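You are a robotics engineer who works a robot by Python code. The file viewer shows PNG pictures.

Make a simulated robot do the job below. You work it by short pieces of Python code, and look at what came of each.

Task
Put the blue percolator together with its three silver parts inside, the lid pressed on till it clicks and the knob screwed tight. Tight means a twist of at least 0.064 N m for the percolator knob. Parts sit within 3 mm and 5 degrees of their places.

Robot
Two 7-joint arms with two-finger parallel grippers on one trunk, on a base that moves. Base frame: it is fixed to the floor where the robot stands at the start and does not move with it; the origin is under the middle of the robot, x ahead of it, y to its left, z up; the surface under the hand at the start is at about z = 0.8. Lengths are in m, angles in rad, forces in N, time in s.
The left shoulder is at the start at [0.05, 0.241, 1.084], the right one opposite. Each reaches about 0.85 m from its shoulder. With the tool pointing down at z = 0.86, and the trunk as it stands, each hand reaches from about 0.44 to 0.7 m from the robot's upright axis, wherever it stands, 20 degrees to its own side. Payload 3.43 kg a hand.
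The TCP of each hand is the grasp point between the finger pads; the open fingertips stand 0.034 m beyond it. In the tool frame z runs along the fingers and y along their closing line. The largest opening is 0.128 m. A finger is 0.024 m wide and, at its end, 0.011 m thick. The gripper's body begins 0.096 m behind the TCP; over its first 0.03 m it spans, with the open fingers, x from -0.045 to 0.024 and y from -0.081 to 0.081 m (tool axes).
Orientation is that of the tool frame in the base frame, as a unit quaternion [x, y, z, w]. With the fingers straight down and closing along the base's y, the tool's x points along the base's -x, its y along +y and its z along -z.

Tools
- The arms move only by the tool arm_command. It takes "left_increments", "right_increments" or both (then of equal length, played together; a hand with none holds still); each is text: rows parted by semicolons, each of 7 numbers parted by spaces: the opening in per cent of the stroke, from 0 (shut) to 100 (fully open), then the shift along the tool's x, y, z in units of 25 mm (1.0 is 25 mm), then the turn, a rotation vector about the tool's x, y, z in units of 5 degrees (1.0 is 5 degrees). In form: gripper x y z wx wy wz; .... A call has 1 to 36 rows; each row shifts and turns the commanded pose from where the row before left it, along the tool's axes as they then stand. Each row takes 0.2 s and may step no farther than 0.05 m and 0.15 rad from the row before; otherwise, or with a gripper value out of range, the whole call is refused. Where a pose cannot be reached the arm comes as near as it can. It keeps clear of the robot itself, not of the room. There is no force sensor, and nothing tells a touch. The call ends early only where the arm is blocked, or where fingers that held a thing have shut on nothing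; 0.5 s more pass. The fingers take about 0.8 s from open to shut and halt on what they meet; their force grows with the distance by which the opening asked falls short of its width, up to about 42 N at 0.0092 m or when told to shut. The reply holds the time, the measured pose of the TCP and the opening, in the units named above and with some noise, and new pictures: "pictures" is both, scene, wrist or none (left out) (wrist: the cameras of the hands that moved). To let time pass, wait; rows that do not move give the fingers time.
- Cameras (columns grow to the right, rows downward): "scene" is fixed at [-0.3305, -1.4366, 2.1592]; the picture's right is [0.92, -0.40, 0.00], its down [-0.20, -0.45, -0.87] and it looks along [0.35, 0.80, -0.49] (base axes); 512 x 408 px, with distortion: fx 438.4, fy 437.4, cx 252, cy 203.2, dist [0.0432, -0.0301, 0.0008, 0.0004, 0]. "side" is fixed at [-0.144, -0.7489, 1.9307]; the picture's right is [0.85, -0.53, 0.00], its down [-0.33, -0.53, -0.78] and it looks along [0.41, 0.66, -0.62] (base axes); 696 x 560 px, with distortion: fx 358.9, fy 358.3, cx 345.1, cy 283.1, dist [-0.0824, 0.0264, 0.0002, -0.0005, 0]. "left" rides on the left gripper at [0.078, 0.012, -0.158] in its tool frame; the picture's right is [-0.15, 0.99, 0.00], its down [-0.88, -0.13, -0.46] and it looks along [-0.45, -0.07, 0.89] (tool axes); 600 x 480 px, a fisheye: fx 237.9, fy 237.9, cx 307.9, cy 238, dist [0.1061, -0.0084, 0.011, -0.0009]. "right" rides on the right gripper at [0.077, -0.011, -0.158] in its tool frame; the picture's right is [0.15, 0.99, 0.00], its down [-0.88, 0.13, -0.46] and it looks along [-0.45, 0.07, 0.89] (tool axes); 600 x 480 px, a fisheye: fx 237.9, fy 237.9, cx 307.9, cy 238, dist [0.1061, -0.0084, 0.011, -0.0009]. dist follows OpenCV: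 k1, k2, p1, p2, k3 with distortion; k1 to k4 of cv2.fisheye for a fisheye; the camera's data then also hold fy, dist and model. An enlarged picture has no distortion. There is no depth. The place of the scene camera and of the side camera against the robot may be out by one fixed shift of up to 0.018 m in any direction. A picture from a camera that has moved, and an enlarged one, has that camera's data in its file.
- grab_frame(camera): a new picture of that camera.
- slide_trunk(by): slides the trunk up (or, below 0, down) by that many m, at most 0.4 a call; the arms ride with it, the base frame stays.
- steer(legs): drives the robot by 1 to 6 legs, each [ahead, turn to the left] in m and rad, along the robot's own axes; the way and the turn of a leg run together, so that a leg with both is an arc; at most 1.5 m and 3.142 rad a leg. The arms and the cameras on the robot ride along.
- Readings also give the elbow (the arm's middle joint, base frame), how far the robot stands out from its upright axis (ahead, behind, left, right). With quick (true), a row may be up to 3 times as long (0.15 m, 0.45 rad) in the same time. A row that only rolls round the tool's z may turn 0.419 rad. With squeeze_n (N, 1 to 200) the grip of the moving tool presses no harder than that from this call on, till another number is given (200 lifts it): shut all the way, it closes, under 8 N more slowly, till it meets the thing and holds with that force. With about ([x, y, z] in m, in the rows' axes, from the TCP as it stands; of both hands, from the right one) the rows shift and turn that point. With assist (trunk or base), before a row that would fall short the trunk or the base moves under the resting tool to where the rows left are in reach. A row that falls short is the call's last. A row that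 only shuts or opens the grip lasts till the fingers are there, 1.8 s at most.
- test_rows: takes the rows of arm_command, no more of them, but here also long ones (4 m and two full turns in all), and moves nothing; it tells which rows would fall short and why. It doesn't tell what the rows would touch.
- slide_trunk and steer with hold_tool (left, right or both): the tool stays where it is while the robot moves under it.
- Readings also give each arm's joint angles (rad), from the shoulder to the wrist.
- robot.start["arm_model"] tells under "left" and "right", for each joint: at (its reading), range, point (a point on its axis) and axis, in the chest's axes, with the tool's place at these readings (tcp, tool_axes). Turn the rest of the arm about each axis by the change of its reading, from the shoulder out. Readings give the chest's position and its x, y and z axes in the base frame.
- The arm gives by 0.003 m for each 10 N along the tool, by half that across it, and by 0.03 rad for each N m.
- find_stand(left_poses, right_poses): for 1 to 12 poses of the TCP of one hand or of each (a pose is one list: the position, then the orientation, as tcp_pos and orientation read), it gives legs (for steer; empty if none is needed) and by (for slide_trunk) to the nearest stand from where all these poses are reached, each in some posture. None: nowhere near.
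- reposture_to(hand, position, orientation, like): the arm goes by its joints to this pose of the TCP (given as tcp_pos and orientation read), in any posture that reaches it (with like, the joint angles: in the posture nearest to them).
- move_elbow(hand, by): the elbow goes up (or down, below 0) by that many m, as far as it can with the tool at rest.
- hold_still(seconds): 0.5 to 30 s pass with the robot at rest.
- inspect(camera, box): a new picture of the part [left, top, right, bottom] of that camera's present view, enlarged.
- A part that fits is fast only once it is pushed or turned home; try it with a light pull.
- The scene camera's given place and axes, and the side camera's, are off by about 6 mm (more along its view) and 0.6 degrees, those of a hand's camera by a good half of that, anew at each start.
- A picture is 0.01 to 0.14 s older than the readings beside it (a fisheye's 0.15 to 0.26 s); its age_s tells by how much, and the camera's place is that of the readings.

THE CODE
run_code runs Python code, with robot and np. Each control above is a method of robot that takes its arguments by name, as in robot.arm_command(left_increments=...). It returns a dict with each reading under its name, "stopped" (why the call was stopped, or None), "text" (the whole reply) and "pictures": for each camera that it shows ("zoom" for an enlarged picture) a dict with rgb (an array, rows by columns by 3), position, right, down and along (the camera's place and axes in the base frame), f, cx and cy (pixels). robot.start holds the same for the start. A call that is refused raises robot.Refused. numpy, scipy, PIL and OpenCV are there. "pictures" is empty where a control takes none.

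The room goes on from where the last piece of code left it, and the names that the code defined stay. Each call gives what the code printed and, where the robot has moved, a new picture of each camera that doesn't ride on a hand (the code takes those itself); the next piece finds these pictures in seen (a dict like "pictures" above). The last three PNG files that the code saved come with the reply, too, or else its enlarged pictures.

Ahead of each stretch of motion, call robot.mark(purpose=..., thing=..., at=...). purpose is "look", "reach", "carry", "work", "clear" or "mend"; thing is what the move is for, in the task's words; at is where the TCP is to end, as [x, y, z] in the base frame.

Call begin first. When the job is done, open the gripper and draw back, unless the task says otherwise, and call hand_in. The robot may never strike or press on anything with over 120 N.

Request:
begin()

```text
The code runs in /workdir/runs/start0.
t: 0.0
left_tcp_pos: [0.3712, -0.0308, 1.0877]
left_orientation: [-0.001, 1.0, 0.0, 0.0]
left_grip_width: 0.1277
left_joint angles: [2.11, 0.106, -1.443, 1.445, -1.049, 1.798, -1.705]
left_elbow: [0.3157, 0.2519, 1.2452]
right_tcp_pos: [0.3264, -0.3866, 1.1821]
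right_orientation: [0.0, 1.0, 0.0, 0.0]
right_grip_width: 0.1278
right_joint angles: [-0.063, 2.215, 0.644, 1.576, -0.843, 2.011, -2.728]
right_elbow: [0.0801, -0.4796, 1.2797]
trunk travel left (down, up): [-0.255, 0.146]
robot x, y, heading: [-0.0031, 0.0021, -0.0]
stands out: [0.417, 0.28, 0.312, 0.553]
chest position: [-0.0002, -0.0003, 1.0834]
chest axes: [[1.0, 0.0, 0.0], [0.0, 1.0, 0.0], [0.0, 0.0, 1.0]]
at 0 s; pictures: scene, side
```

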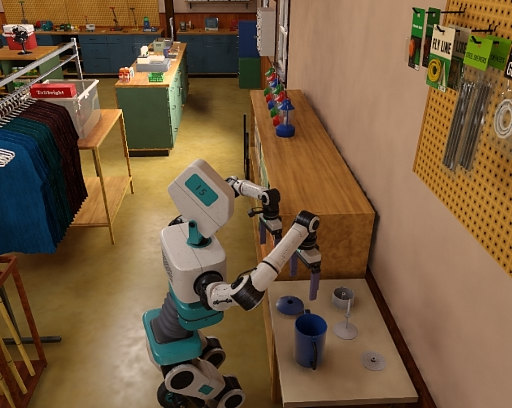

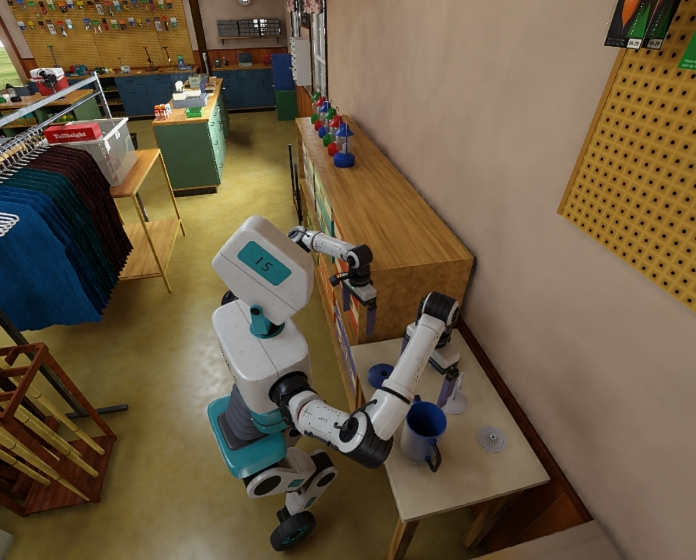

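```python
from PIL import Image
import json
print(robot.start.keys())
print(robot.start['text'])
print(robot.start['arm_model'])
def save(p,name,scale=1):
    im=Image.fromarray(np.asarray(p['rgb']).astype(np.uint8))
    if scale!=1: im=im.resize((int(im.width*scale),int(im.height*scale)),Image.LANCZOS)
    im.save(name)
def meta(p): return {k:v for k,v in p.items() if k!='rgb'}
z1=robot.inspect(camera='scene',box=[260,260,420,400])['pictures']['zoom']
print(meta(z1), z1['rgb'].shape)
save(z1,'z1.png')
l=robot.grab_frame(camera='left')['pictures']['left']; r=robot.grab_frame(camera='right')['pictures']['right']
print(meta(l),meta(r))
save(l,'l.png',1.5);save(r,'r.png',1.5)
```

```text
dict_keys(['stopped', 'text', 't', 'left_tcp_pos', 'left_orientation', 'left_grip_width', 'left_joint angles', 'left_elbow', 'right_tcp_pos', 'right_orientation', 'right_grip_width', 'right_joint angles', 'right_elbow', 'trunk travel left (down, up)', 'robot x, y, heading', 'stands out', 'chest position', 'chest axes', 'pictures', 'arm_model'])
t: 0.0
left_tcp_pos: [0.3712, -0.0308, 1.0877]
left_orientation: [-0.001, 1.0, 0.0, 0.0]
left_grip_width: 0.1277
left_joint angles: [2.11, 0.106, -1.443, 1.445, -1.049, 1.798, -1.705]
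left_elbow: [0.3157, 0.2519, 1.2452]
right_tcp_pos: [0.3264, -0.3866, 1.1821]
right_orientation: [0.0, 1.0, 0.0, 0.0]
right_grip_width: 0.1278
right_joint angles: [-0.063, 2.215, 0.644, 1.576, -0.843, 2.011, -2.728]
right_elbow: [0.0801, -0.4796, 1.2797]
trunk travel left (down, up): [-0.255, 0.146]
robot x, y, heading: [-0.0031, 0.0021, -0.0]
stands out: [0.417, 0.28, 0.312, 0.553]
chest position: [-0.0002, -0.0003, 1.0834]
chest axes: [[1.0, 0.0, 0.0], [0.0, 1.0, 0.0], [0.0, 0.0, 1.0]]
{'left': {'at': [2.10958, 0.10681, -1.44339, 1.44566, -1.04842, 1.79804, -1.70536], 'range': [[-1.15192, 2.96706], [-0.40143, 2.56563], [-2.56563, 2.56563], [0.03491, 2.51327], [-2.86234, 2.86234], [-2.00713, 2.00713], [-3.00197, 3.00197]], 'point': [[0.05, 0.1767, 0.0], [0.05, 0.2411, 0.0], [0.1294, 0.2511, 0.0475], [0.3151, 0.2545, 0.1614], [0.3446, 0.1664, 0.1928], [0.3715, -0.0305, 0.2388], [0.3715, -0.0306, 0.1838]], 'axis': [[0.0, -1.0, 0.0], [-0.5131, 0.0, 0.8583], [-0.8534, -0.1066, -0.5102], [0.5206, -0.1263, -0.8444], [-0.1319, 0.9652, -0.2257], [0.9908, 0.1353, -0.0002], [0.0001, 0.0004, 1.0]], 'slides': [False, False, False, False, False, False, False], 'tcp': [0.3715, -0.0306, 0.0028], 'tool_axes': [[-1.0, -0.0012, 0.0001], [-0.0012, 1.0, -0.0004], [-0.0001, -0.0004, -1.0]]}, 'right': {'at': [-0.06336, 2.21517, 0.64385, 1.5769, -0.84369, 2.00992, -2.72725], 'range': [[-1.15192, 2.96706], [-0.40143, 2.56563], [-2.56563, 2.56563], [0.03491, 2.51327], [-2.86234, 2.86234], [-2.00713, 2.00713], [-3.00197, 3.00197]], 'point': [[0.05, -0.1768, 0.0], [0.05, -0.2412, 0.0], [0.0535, -0.3155, 0.0558], [0.0784, -0.4818, 0.1944], [0.1588, -0.4626, 0.2472], [0.3277, -0.3881, 0.3338], [0.3277, -0.3881, 0.2788]], 'axis': [[0.0, -1.0, 0.0], [-0.998, 0.0, 0.0633], [0.0381, -0.7995, 0.5995], [-0.5586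, 0.4804, 0.6761], [0.8283, 0.3655, 0.4246], [-0.4035, 0.915, -0.0004], [-0.0004, -0.0006, -1.0]], 'slides': [False, False, False, False, False, False, False], 'tcp': [0.3276, -0.3882, 0.0978], 'tool_axes': [[-1.0, -0.001, 0.0004], [-0.001, 1.0, -0.0006], [-0.0004, -0.0006, -1.0]]}}
{'position': array([-0.3305, -1.4366,  2.1592]), 'right': array([ 0.916 , -0.4011,  0.    ]), 'down': array([-0.1963, -0.4484, -0.872 ]), 'along': array([ 0.3498,  0.7988, -0.4895]), 'f': 1290.7, 'cx': -1.5, 'cy': -166.4, 'age_s': 0.049} (410, 512, 3)
{'position': array([ 0.2917, -0.0194,  1.2448]), 'right': array([ 1.450e-01,  9.894e-01, -4.000e-04]), 'down': array([ 0.8812, -0.129 ,  0.4548]), 'along': array([ 0.4499, -0.0663, -0.8907]), 'f': 237.9, 'cx': 307.9, 'cy': 238.0, 'fy': 237.9, 'dist': array([ 0.1061, -0.0084,  0.011 , -0.0009]), 'model': 'fisheye', 'age_s': 0.159} {'position': array([ 0.2504, -0.3996,  1.3407]), 'right': array([-0.1467,  0.9892,  0.0015]), 'down': array([0.8809, 0.13  , 0.4551]), 'along': array([ 0.45  ,  0.0681, -0.8905]), 'f': 237.9, 'cx': 307.9, 'cy': 238.0, 'fy': 237.9, 'dist': array([ 0.1061, -0.0084,  0.011 , -0.0009]), 'model': 'fisheye', 'age_s': 0.251}
at 0 s; pictures: z1.png, l.png, r.png
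```

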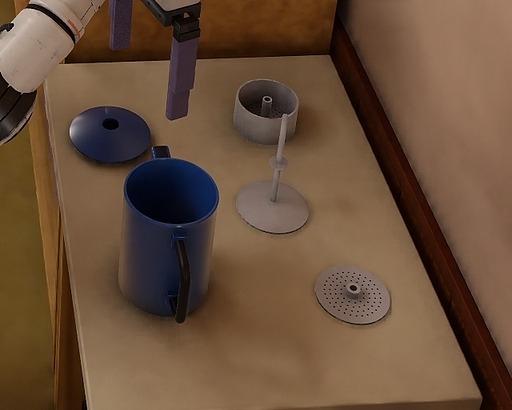

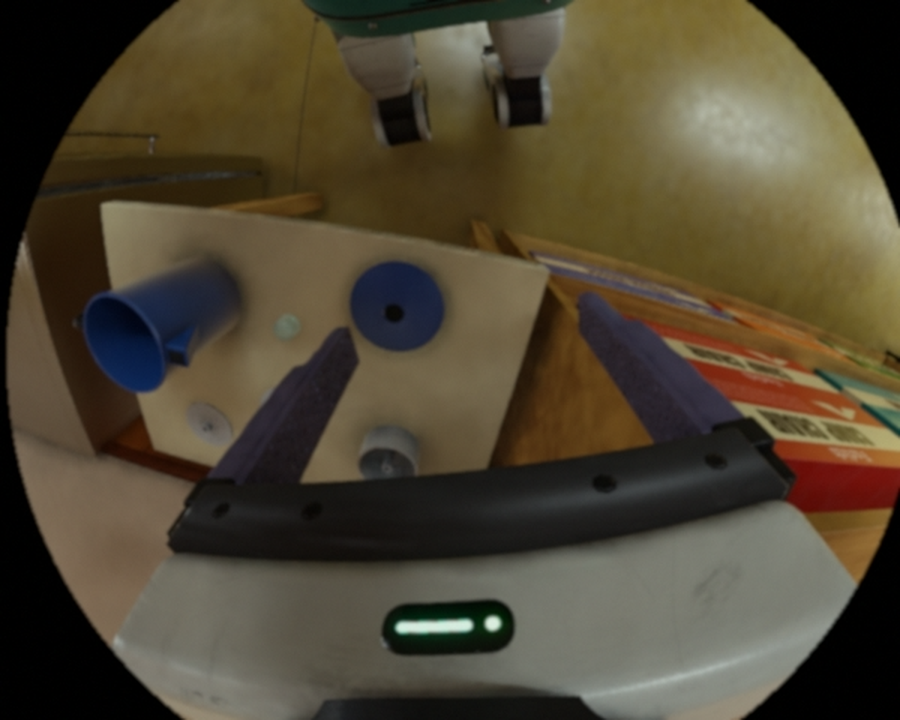

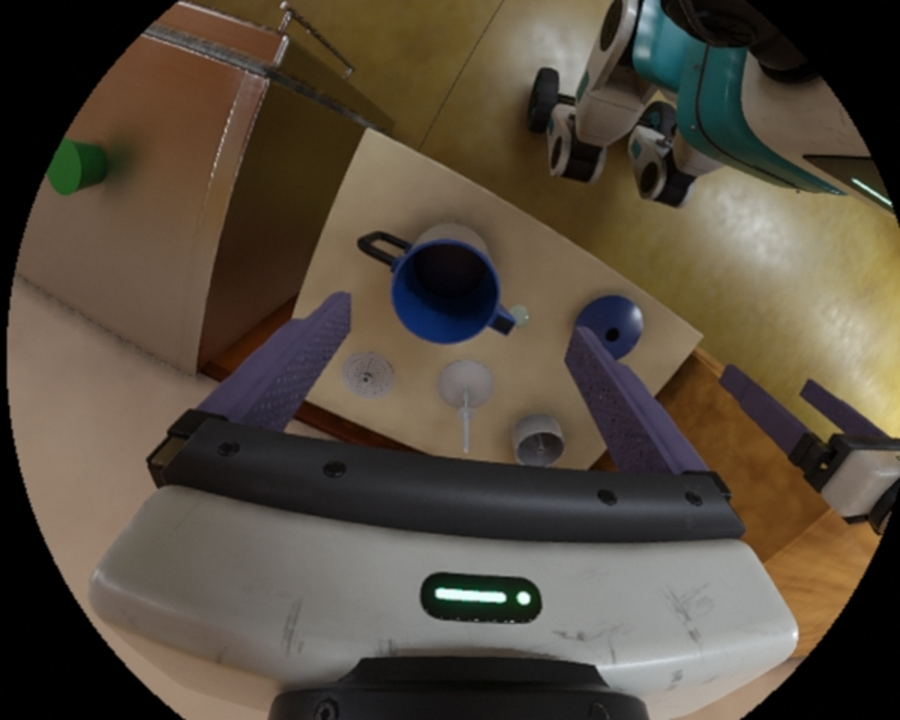

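```python
def zoom(cam,box,name=None,scale=1.5):
    p=robot.inspect(camera=cam,box=list(box))['pictures']['zoom']
    if name: save(p,name,scale)
    return p
zs=zoom('side',[360,350,520,480],'a.png')
zl=zoom('left',[40,150,320,340],'b.png')
zr=zoom('right',[220,135,440,320],'c.png')
for p in (zs,zl,zr): print(meta(p),p['rgb'].shape)
```

```text
{'position': array([-0.144 , -0.7489,  1.9307]), 'right': array([ 0.8471, -0.5315,  0.    ]), 'down': array([-0.332 , -0.5293, -0.7808]), 'along': array([ 0.415 ,  0.6614, -0.6248]), 'f': 1460.6, 'cx': -53.3, 'cy': -273.5, 'age_s': 0.034} (562, 696, 3)
{'position': array([ 0.2917, -0.0194,  1.2448]), 'right': array([ 1.450e-01,  9.894e-01, -4.000e-04]), 'down': array([ 0.8812, -0.129 ,  0.4548]), 'along': array([ 0.4499, -0.0663, -0.8907]), 'f': 340.4, 'cx': 581.8, 'cy': 283.0, 'age_s': 0.159} (600, 600, 3)
{'position': array([ 0.2504, -0.3996,  1.3407]), 'right': array([-0.1467,  0.9892,  0.0015]), 'down': array([0.8809, 0.13  , 0.4551]), 'along': array([ 0.45  ,  0.0681, -0.8905]), 'f': 584.1, 'cx': 233.0, 'cy': 331.2, 'age_s': 0.251} (600, 600, 3)
at 0 s; pictures: a.png, b.png, c.png
```

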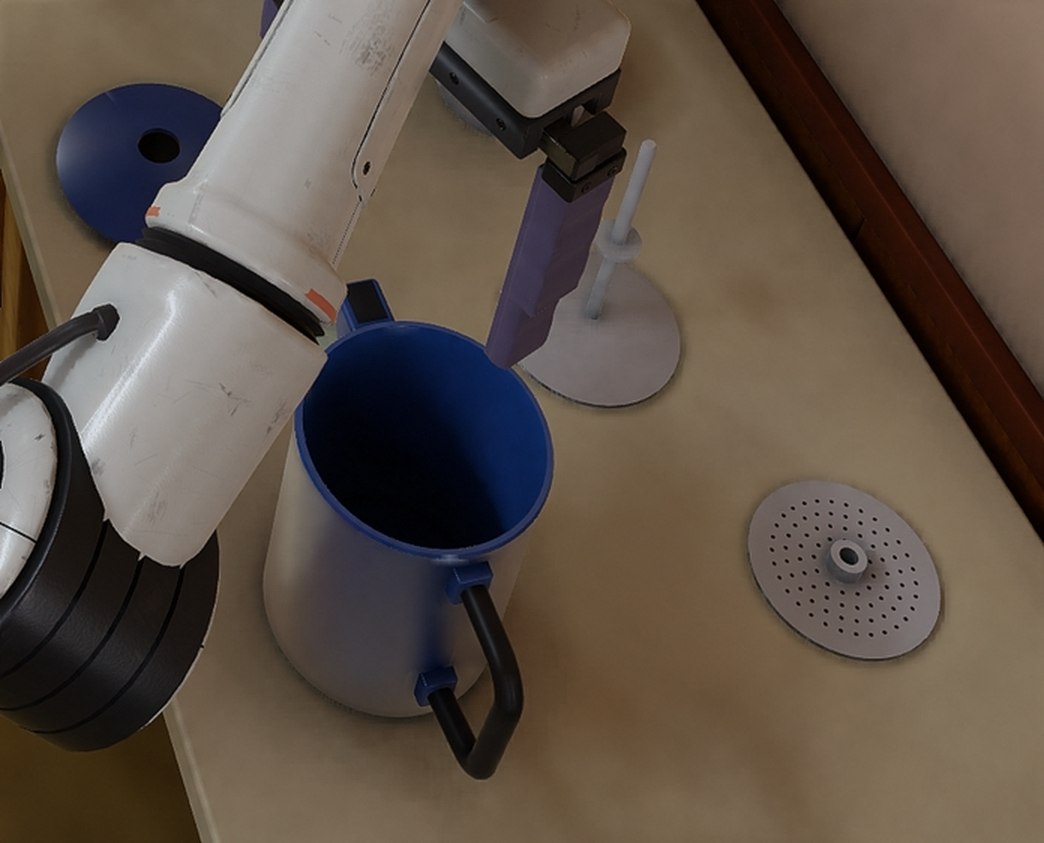

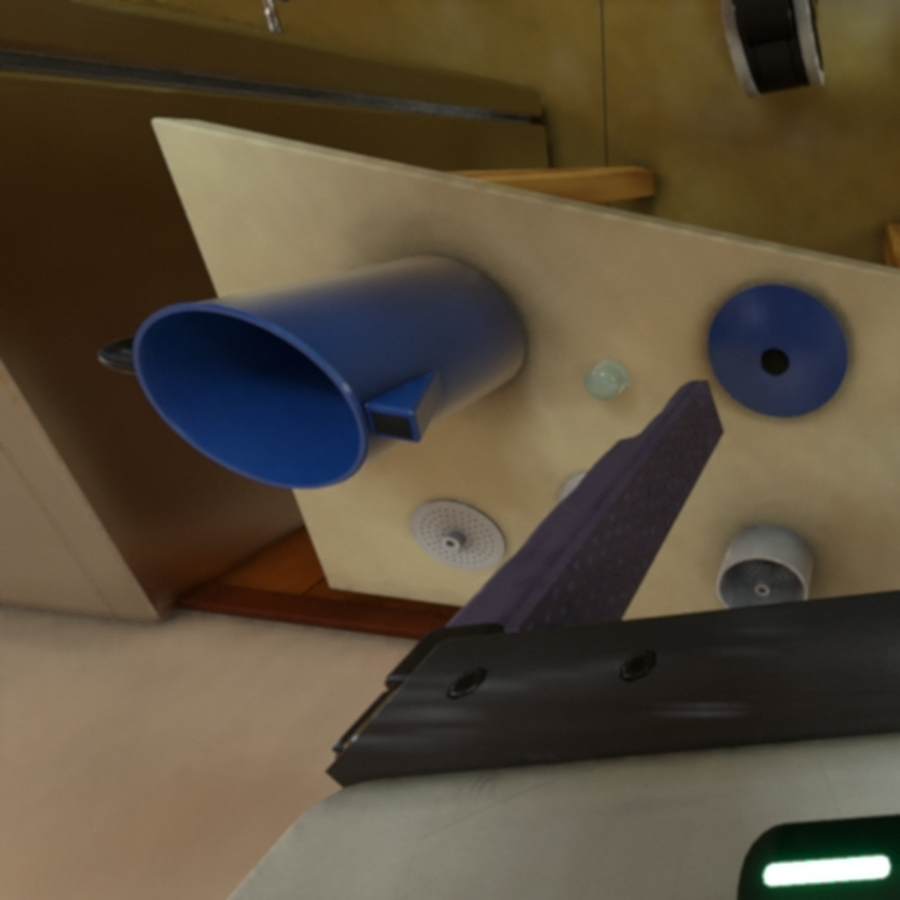

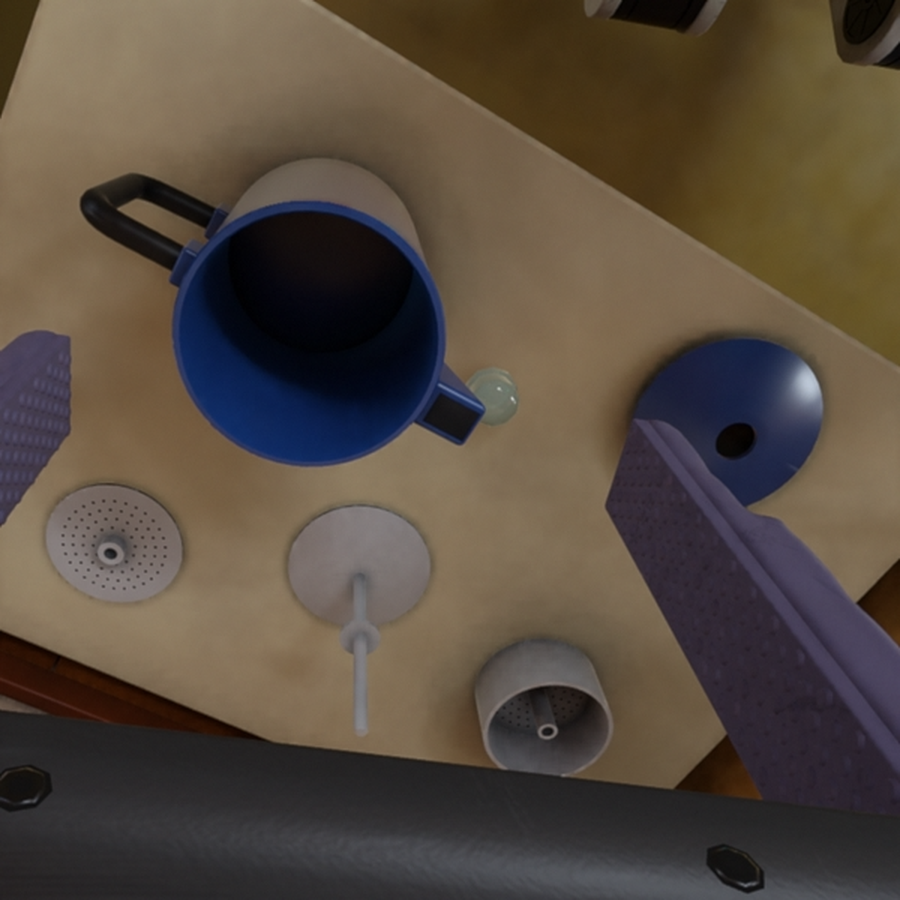

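```python
import cv2
from scipy.spatial.transform import Rotation as Rot
from scipy.optimize import least_squares
def ray(p,u,v):
    if p.get('model')=='fisheye':
        K=np.array([[p['f'],0,p['cx']],[0,p['fy'],p['cy']],[0,0,1.]])
        x,y=cv2.fisheye.undistortPoints(np.array([[[u,v]]],float),K,np.array(p['dist']))[0,0]
    elif 'dist' in p:
        K=np.array([[p['f'],0,p['cx']],[0,p['fy'],p['cy']],[0,0,1.]])
        x,y=cv2.undistortPoints(np.array([[[u,v]]],float),K,np.array(p['dist']))[0,0]
    else:
        x=(u-p['cx'])/p['f']; y=(v-p['cy'])/p['f']
    d=x*np.array(p['right'])+y*np.array(p['down'])+np.array(p['along'])
    return np.array(p['position']),d/np.linalg.norm(d)
def proj(p,X):
    X=np.atleast_2d(X)-np.array(p['position'])
    x=X@p['right'];y=X@p['down'];z=X@p['along']
    if p.get('model')=='fisheye':
        r=np.hypot(x,y);th=np.arctan2(r,z);k=p['dist']
        td=th*(1+k[0]*th**2+k[1]*th**4+k[2]*th**6+k[3]*th**8)
        return np.stack([p['f']*td*x/r+p['cx'],p['f']*td*y/r+p['cy']],1)
    return np.stack([p['f']*x/z+p['cx'],p['f']*y/z+p['cy']],1)
def tri(rays):
    A=np.zeros((3,3));b=np.zeros(3)
    for o,d in rays:
        M=np.eye(3)-np.outer(d,d);A+=M;b+=M@o
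    X=np.linalg.solve(A,b)
    return X.round(4),[round(float(np.linalg.norm(np.cross(X-o,d))),4) for o,d in rays]
def onz(p,u,v,z):
    o,d=ray(p,u,v);return o+d*(z-o[2])/d[2]
def s(u,v,k=1.5): return ((u+.5)/k-.5,(v+.5)/k-.5)
pts={'lidhole':[(z1,(110.5,124)),(zs,s(158,146)),(zl,s(774.5,361.5)),(zr,s(735,440.5))],
'plate top':[(z1,(353,288)),(zs,s(848.5,555.5)),(zl,s(451,543.5)),(zr,s(110.5,553))],
'basket tube':[(z1,(267.5,99)),(zl,s(762,590)),(zr,s(547.5,731.5))],
'stemtop':[(z1,(285.5,115)),(zs,s(649,144)),(zr,s(362,731))],
'corner':[(zl,s(152,119)),(r,s(366,128))],
'knob':[(zl,s(606,380)),(zr,s(493,398))]}
for k,v in pts.items():
    print(k,tri([ray(p,*uv) for p,uv in v]))
    hv=[(p,uv) for p,uv in v if p is zl or p is zr]
    if len(hv)==2: print('   hands',tri([ray(p,*uv) for p,uv in hv]))
z2=zoom('scene',[322,278,372,342],'a.png',2)
z3=zoom('scene',[268,285,318,325],'b.png',2)
z4=zoom('right',[325,190,365,230],'c.png',1.5)
```

```text
lidhole (array([ 0.4311, -0.1231,  0.8163]), [0.0111, 0.0097, 0.0055, 0.0075])
   hands (array([ 0.4308, -0.1252,  0.8302]), [0.002, 0.002])
plate top (array([ 0.585 , -0.5217,  0.8055]), [0.0122, 0.0084, 0.0068, 0.0045])
   hands (array([ 0.5828, -0.5173,  0.8171]), [0.0004, 0.0004])
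basket tube (array([ 0.6707, -0.1935,  0.8375]), [0.0112, 0.0049, 0.0079])
   hands (array([ 0.6668, -0.1913,  0.8495]), [0.0007, 0.0007])
stemtop (array([ 0.588 , -0.3377,  0.9491]), [0.0086, 0.0072, 0.0084])
corner (array([ 0.1863, -0.5424,  0.8062]), [0.0012, 0.0012])
knob (array([ 0.4289, -0.2808,  0.8204]), [0.0017, 0.0017])
   hands (array([ 0.4289, -0.2808,  0.8204]), [0.0017, 0.0017])
at 0 s; pictures: a.png, b.png, c.png
```

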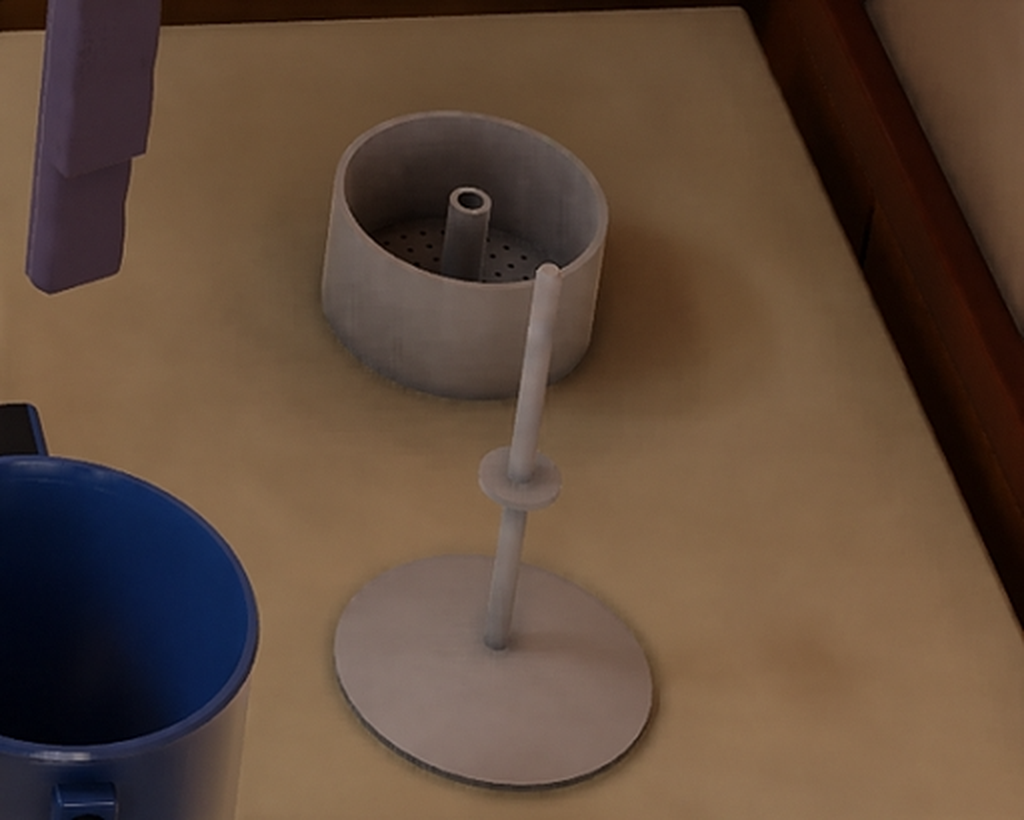

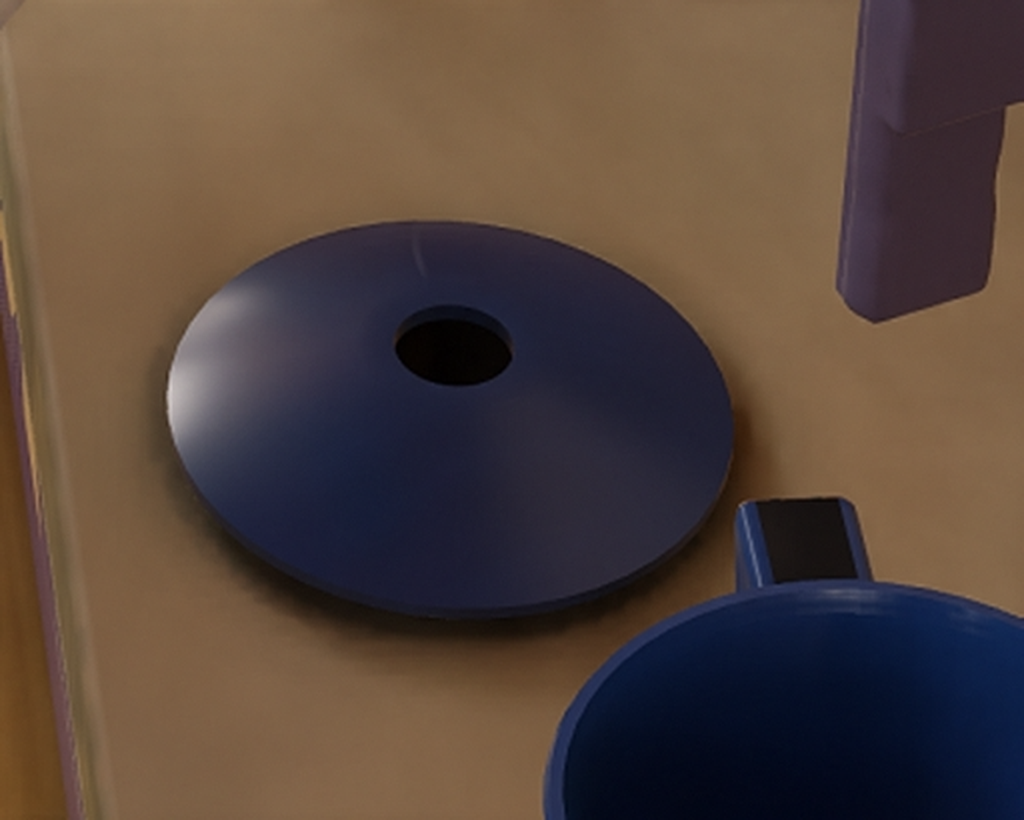

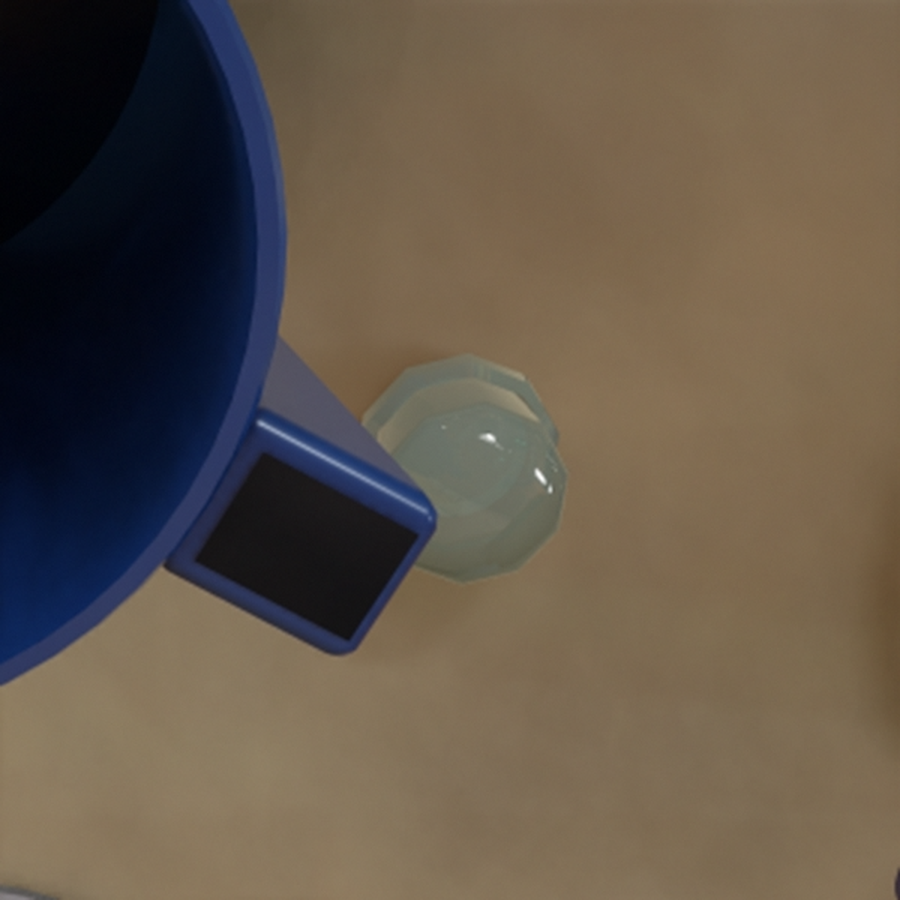

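```python
z5=zoom('left',[172,198,212,238],'a.png',1.5)
z6=zoom('side',[465,415,520,462],'b.png',1.5)
z7=zoom('scene',[280,305,345,378],'c.png',2)
print(meta(z5),meta(z6),meta(z7))
```

```text
{'position': array([ 0.2917, -0.0194,  1.2448]), 'right': array([ 1.450e-01,  9.894e-01, -4.000e-04]), 'down': array([ 0.8812, -0.129 ,  0.4548]), 'along': array([ 0.4499, -0.0663, -0.8907]), 'f': 2238.3, 'cx': 1465.0, 'cy': 505.0, 'age_s': 0.159} {'position': array([-0.144 , -0.7489,  1.9307]), 'right': array([ 0.8471, -0.5315,  0.    ]), 'down': array([-0.332 , -0.5293, -0.7808]), 'along': array([ 0.415 ,  0.6614, -0.6248]), 'f': 3941.9, 'cx': -1321.2, 'cy': -1480.5, 'age_s': 0.034} {'position': array([-0.3305, -1.4366,  2.1592]), 'right': array([ 0.916 , -0.4011,  0.    ]), 'down': array([-0.1963, -0.4484, -0.872 ]), 'along': array([ 0.3498,  0.7988, -0.4895]), 'f': 2481.9, 'cx': -84.7, 'cy': -575.1, 'age_s': 0.049}
at 0 s; pictures: a.png, b.png, c.png
```

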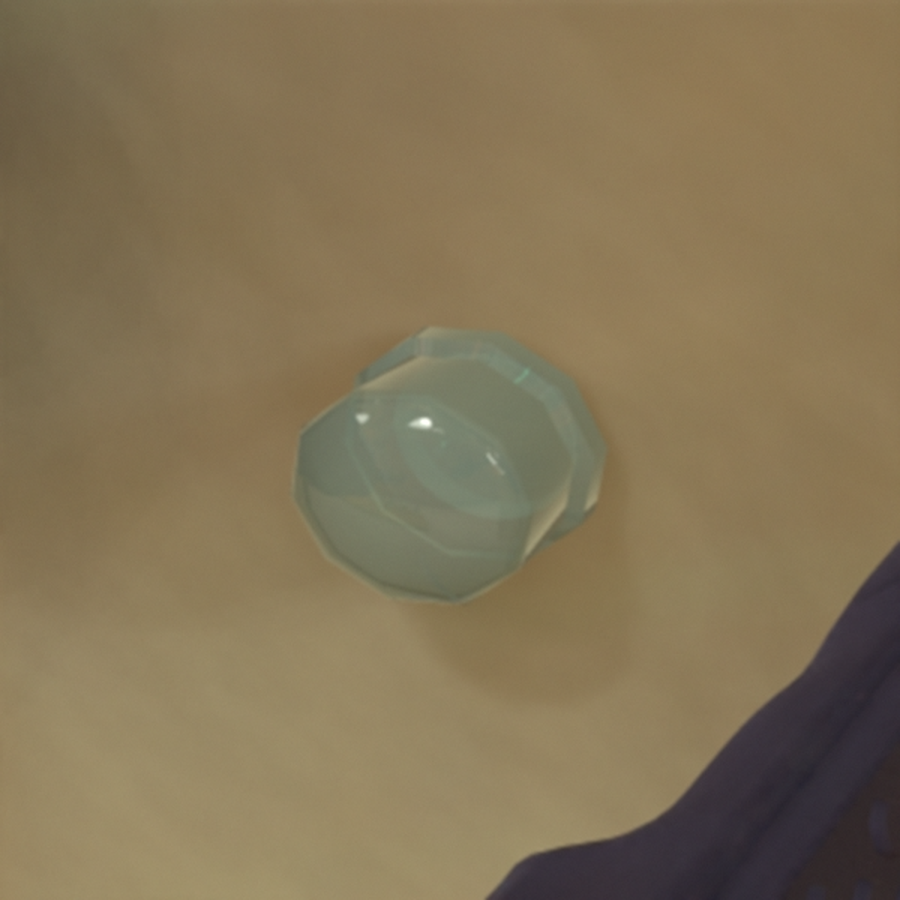

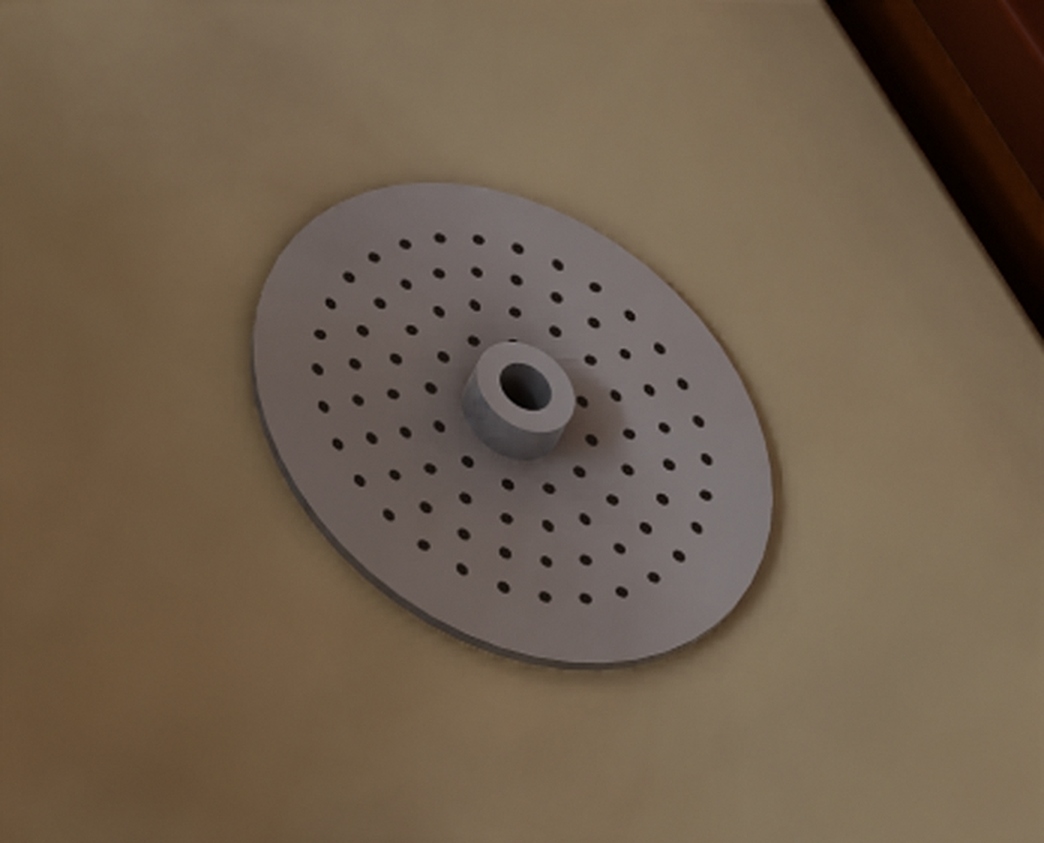

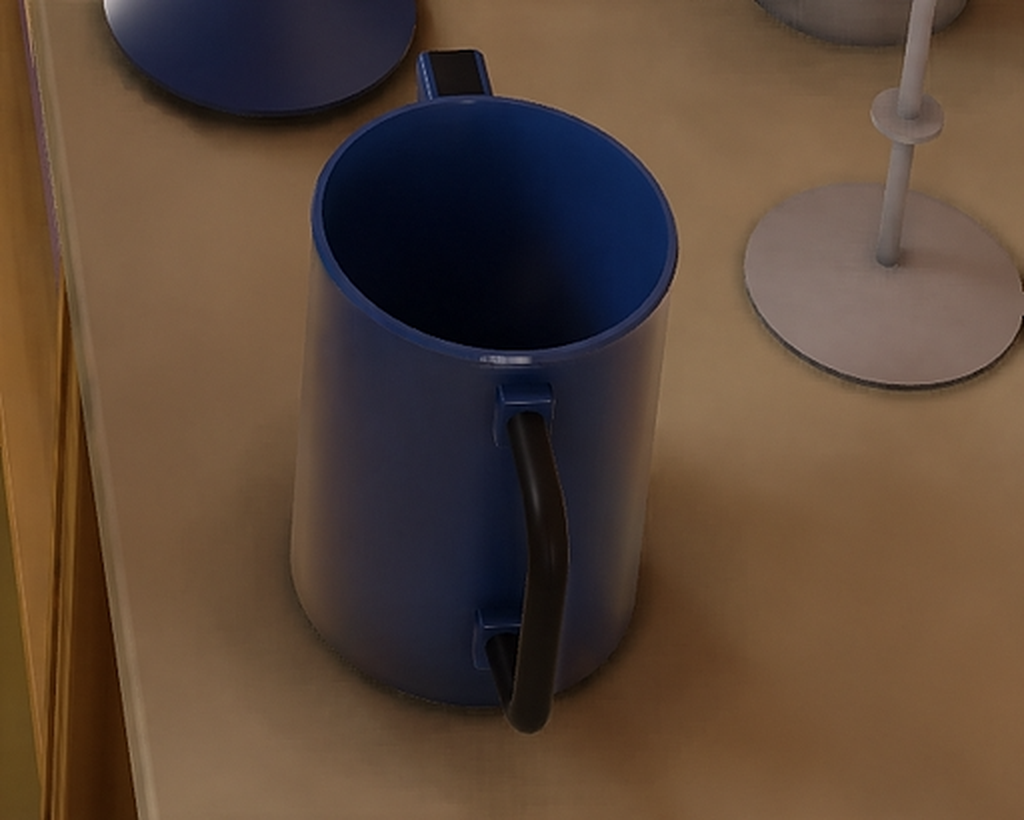

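```python
from scipy.ndimage import map_coordinates, gaussian_filter
def ell_pts(e,n=120):
    (cx,cy),(a,b),ang=e; t=np.linspace(0,2*np.pi,n,endpoint=False); ang=np.radians(ang)
    R=np.array([[np.cos(ang),-np.sin(ang)],[np.sin(ang),np.cos(ang)]])
    P=(R@np.stack([a/2*np.cos(t),b/2*np.sin(t)])).T+[cx,cy]
    return P
def normals(P):
    T=np.roll(P,-1,0)-np.roll(P,1,0); N=np.stack([T[:,1],-T[:,0]],1); N/=np.linalg.norm(N,axis=1)[:,None]
    if np.mean(np.sum(N*(P-P.mean(0)),1))<0: N=-N
    return N
def snap(p,P,N,w=3,thr=1.5,sig=0.7):
    im=np.asarray(p['rgb'],float); ts=np.arange(-w,w+.01,.25)
    Q=P[:,None,:]+ts[None,:,None]*N[:,None,:]
    V=np.stack([map_coordinates(gaussian_filter(im[...,c],sig),[Q[...,1],Q[...,0]],order=3,mode='nearest') for c in range(3)],-1)
    G=np.linalg.norm(np.gradient(V,.25,axis=1),axis=2)
    i=G.argmax(1); ok=(i>0)&(i<len(ts)-1)&(G.max(1)>thr)
    E=Q[np.arange(len(P)),i]
    ok&=(E[:,0]>2)&(E[:,1]>2)&(E[:,0]<im.shape[1]-3)&(E[:,1]<im.shape[0]-3)
    return E,ok,ts[i]
def edge_ell(p,clicks,k,w=2.0):
    C=np.array([s(u,v,k) for u,v in clicks],np.float32)
    e=cv2.fitEllipse(C)
    for it in range(3):
        P=ell_pts(e);N=normals(P);E,ok,t=snap(p,P,N,w if it==0 else 1.25)
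        if it>0: ok&=np.abs(t)<0.8
        e=cv2.fitEllipse(E[ok].astype(np.float32))
    return E[ok]
def draw(p,sets,name,k=2,cols=((255,0,0),(0,255,0),(255,255,0),(0,255,255),(255,0,255))):
    im=cv2.resize(np.asarray(p['rgb']).astype(np.uint8),None,fx=k,fy=k,interpolation=cv2.INTER_CUBIC)
    for j,S in enumerate(sets):
        for u,v in S:
            if abs(u)<3000 and abs(v)<3000: cv2.circle(im,(int(round(((u+.5)*k-.5)*8)),int(round(((v+.5)*k-.5)*8))),7,cols[j%len(cols)],-1,cv2.LINE_AA,3)
    Image.fromarray(im).save(name)
zr_pot=zoom('right',[250,140,345,235],'a.png')
zr_stem=zoom('right',[275,235,345,305],'b.png')
zr_bas=zoom('right',[335,270,383,318],'c.png')
```

```text
at 0 s; pictures: a.png, b.png, c.png
```

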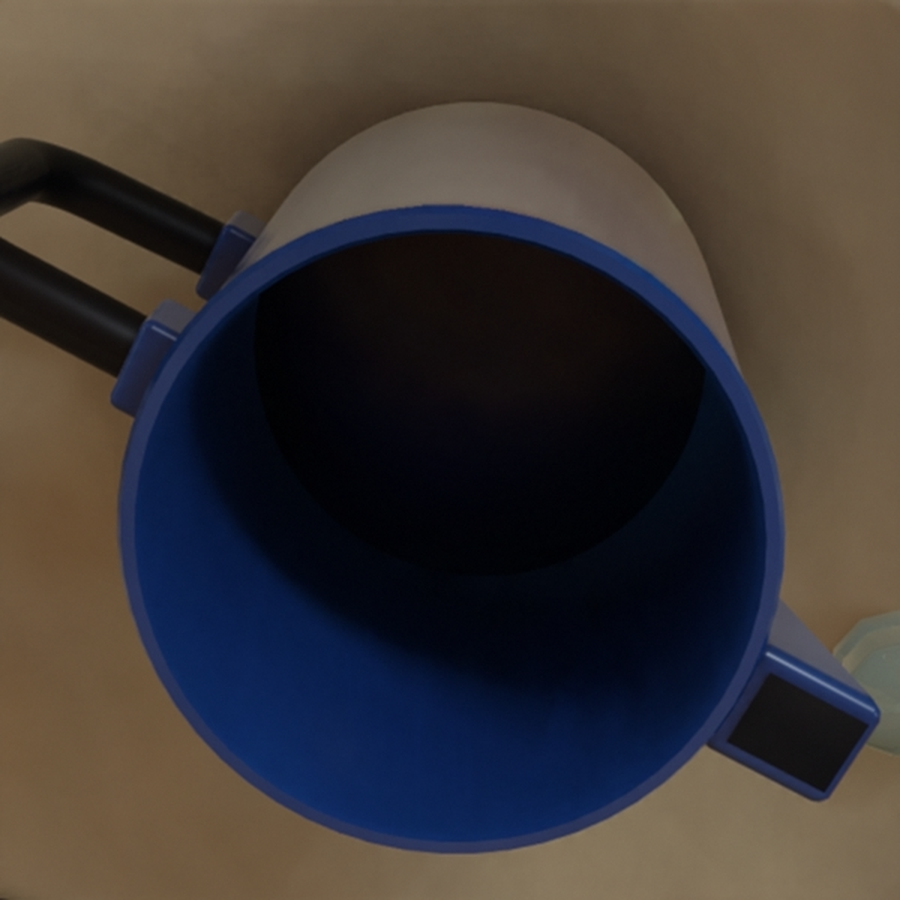

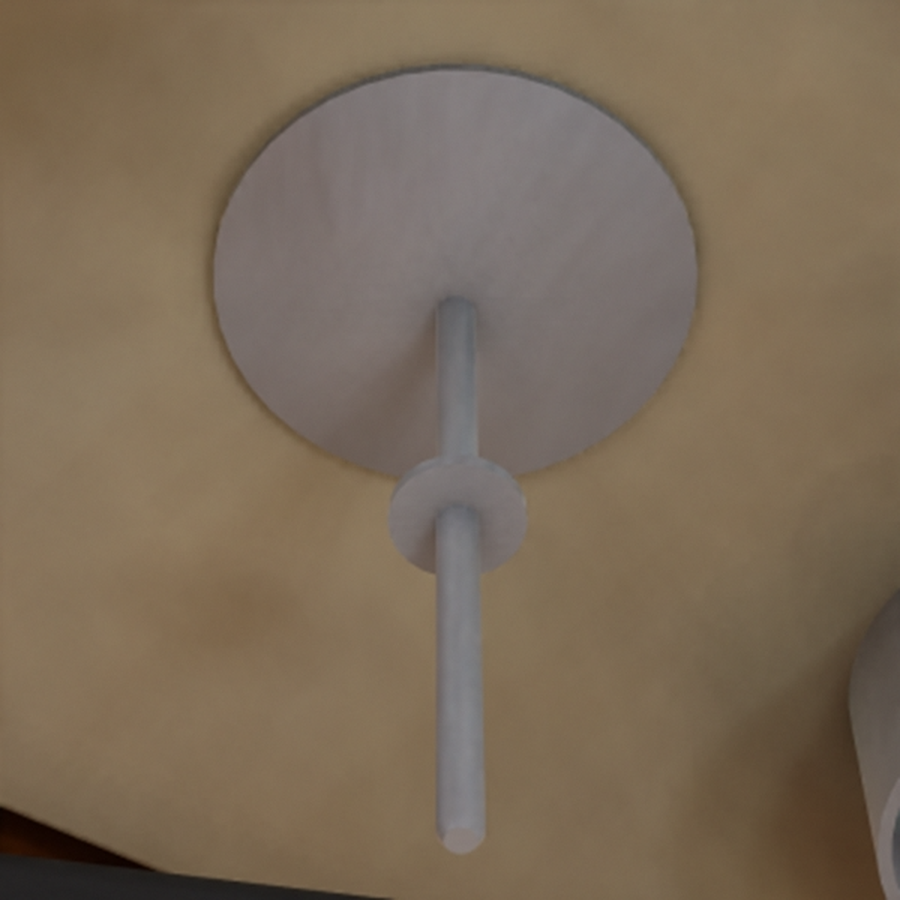

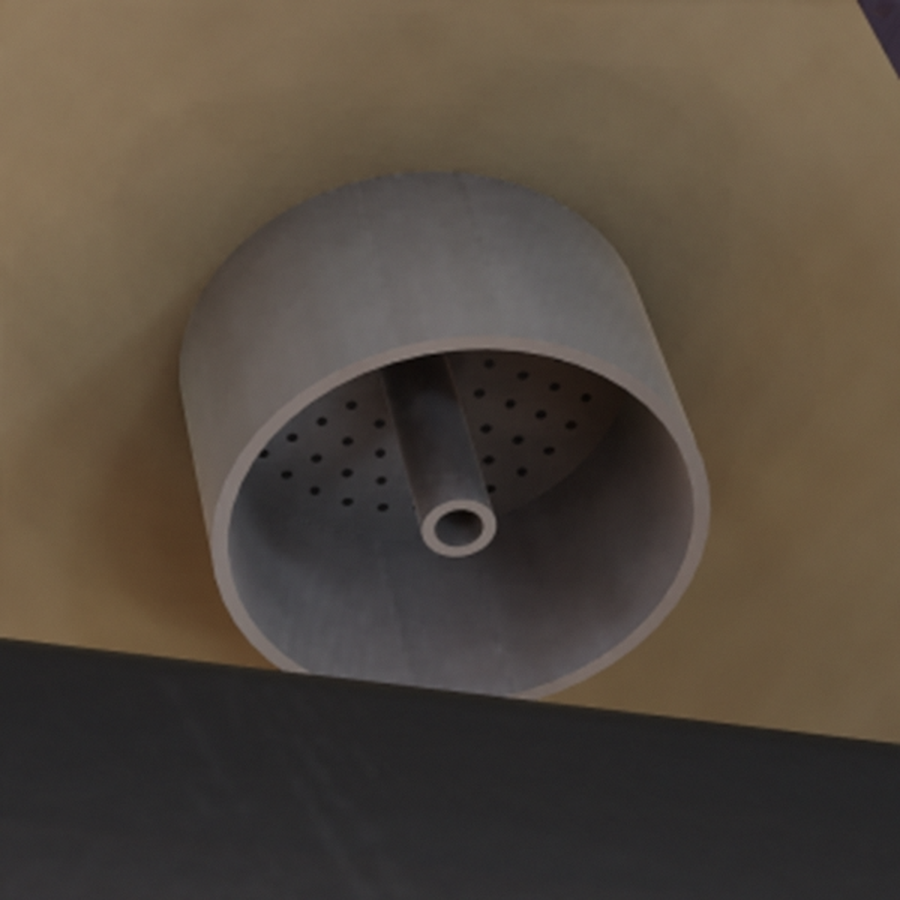

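```python
zl_pot=zoom('left',[50,180,135,265],'a.png')
zl_lid=zoom('left',[228,168,302,242],'b.png')
zl_bas=zoom('left',[235,278,285,328],'c.png')
```

```text
at 0 s; pictures: a.png, b.png, c.png
```

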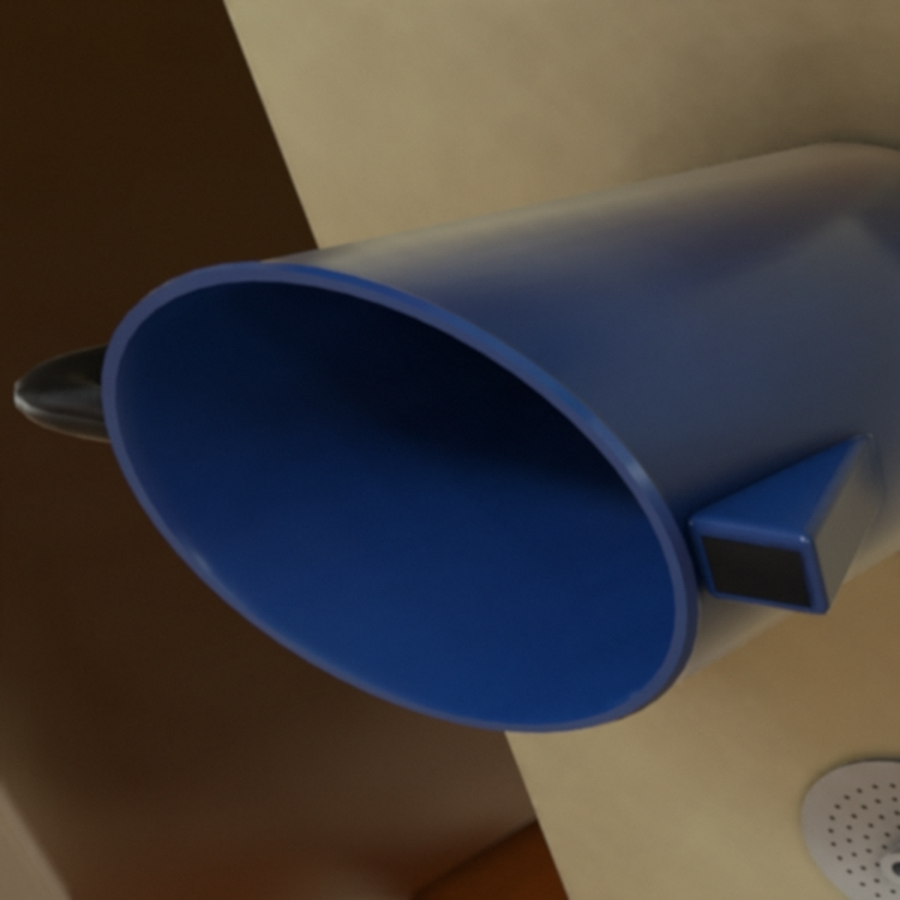

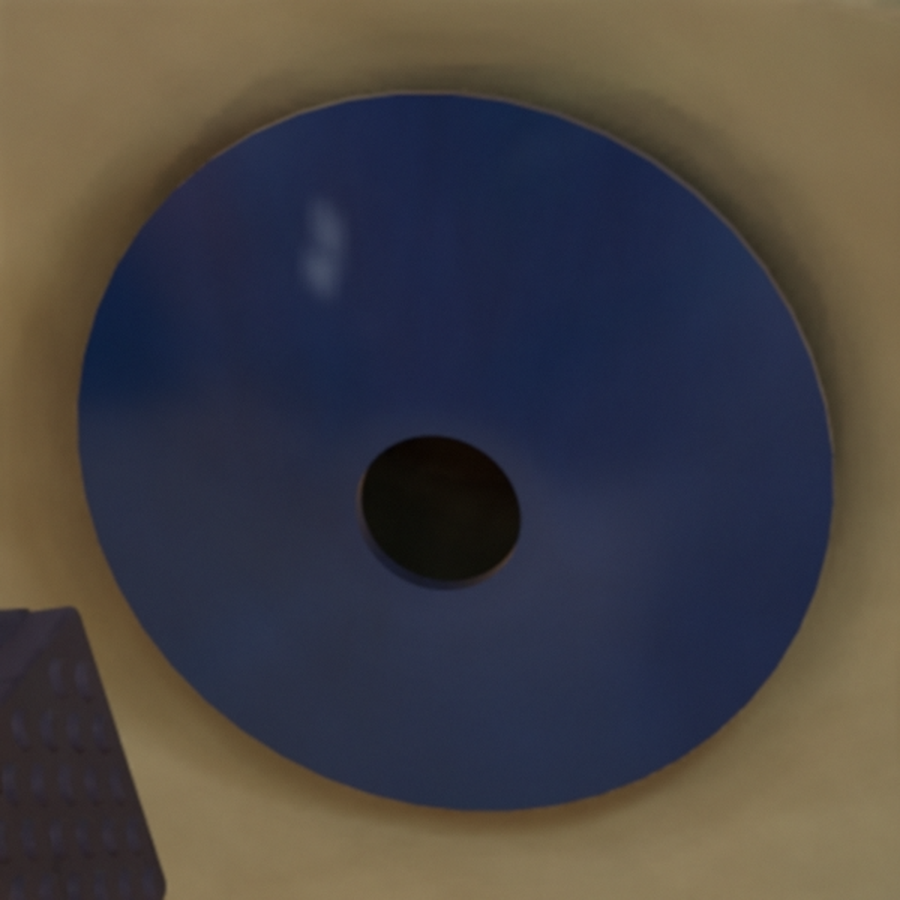

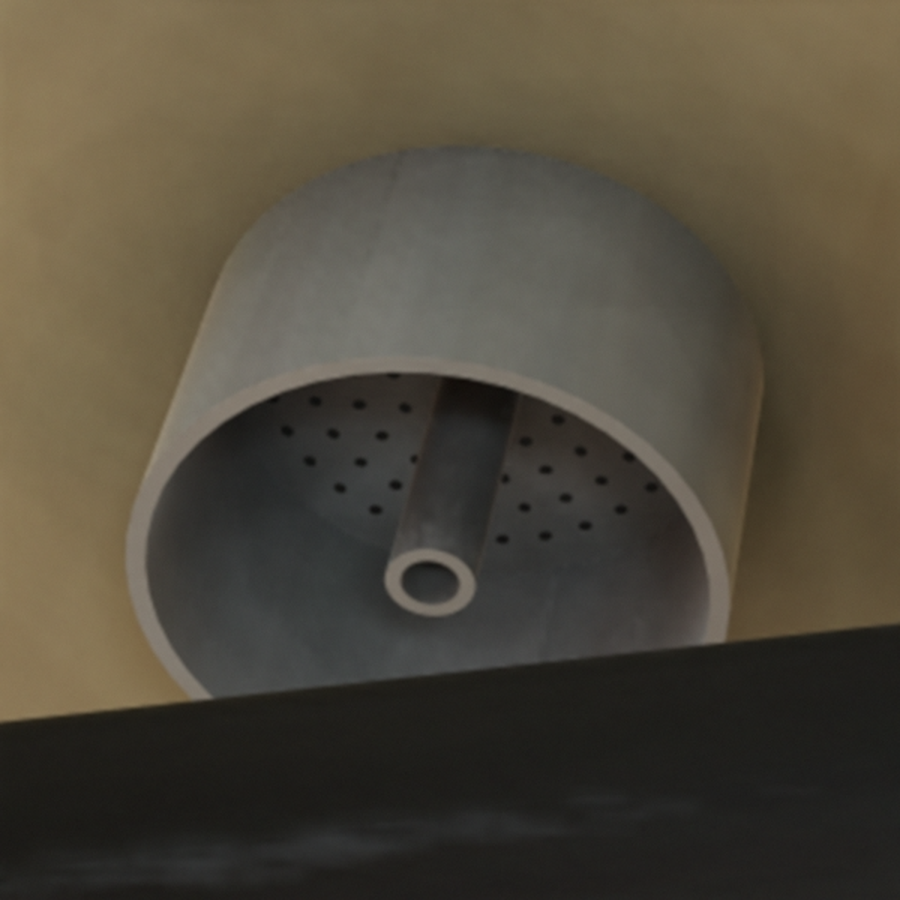

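```python
zl_pl=zoom('left',[118,262,160,304],'a.png')
zr_pl=zoom('right',[223,227,267,271],'b.png')
zs_stem=zoom('side',[425,365,485,420],'c.png')
```

```text
at 0 s; pictures: a.png, b.png, c.png
```

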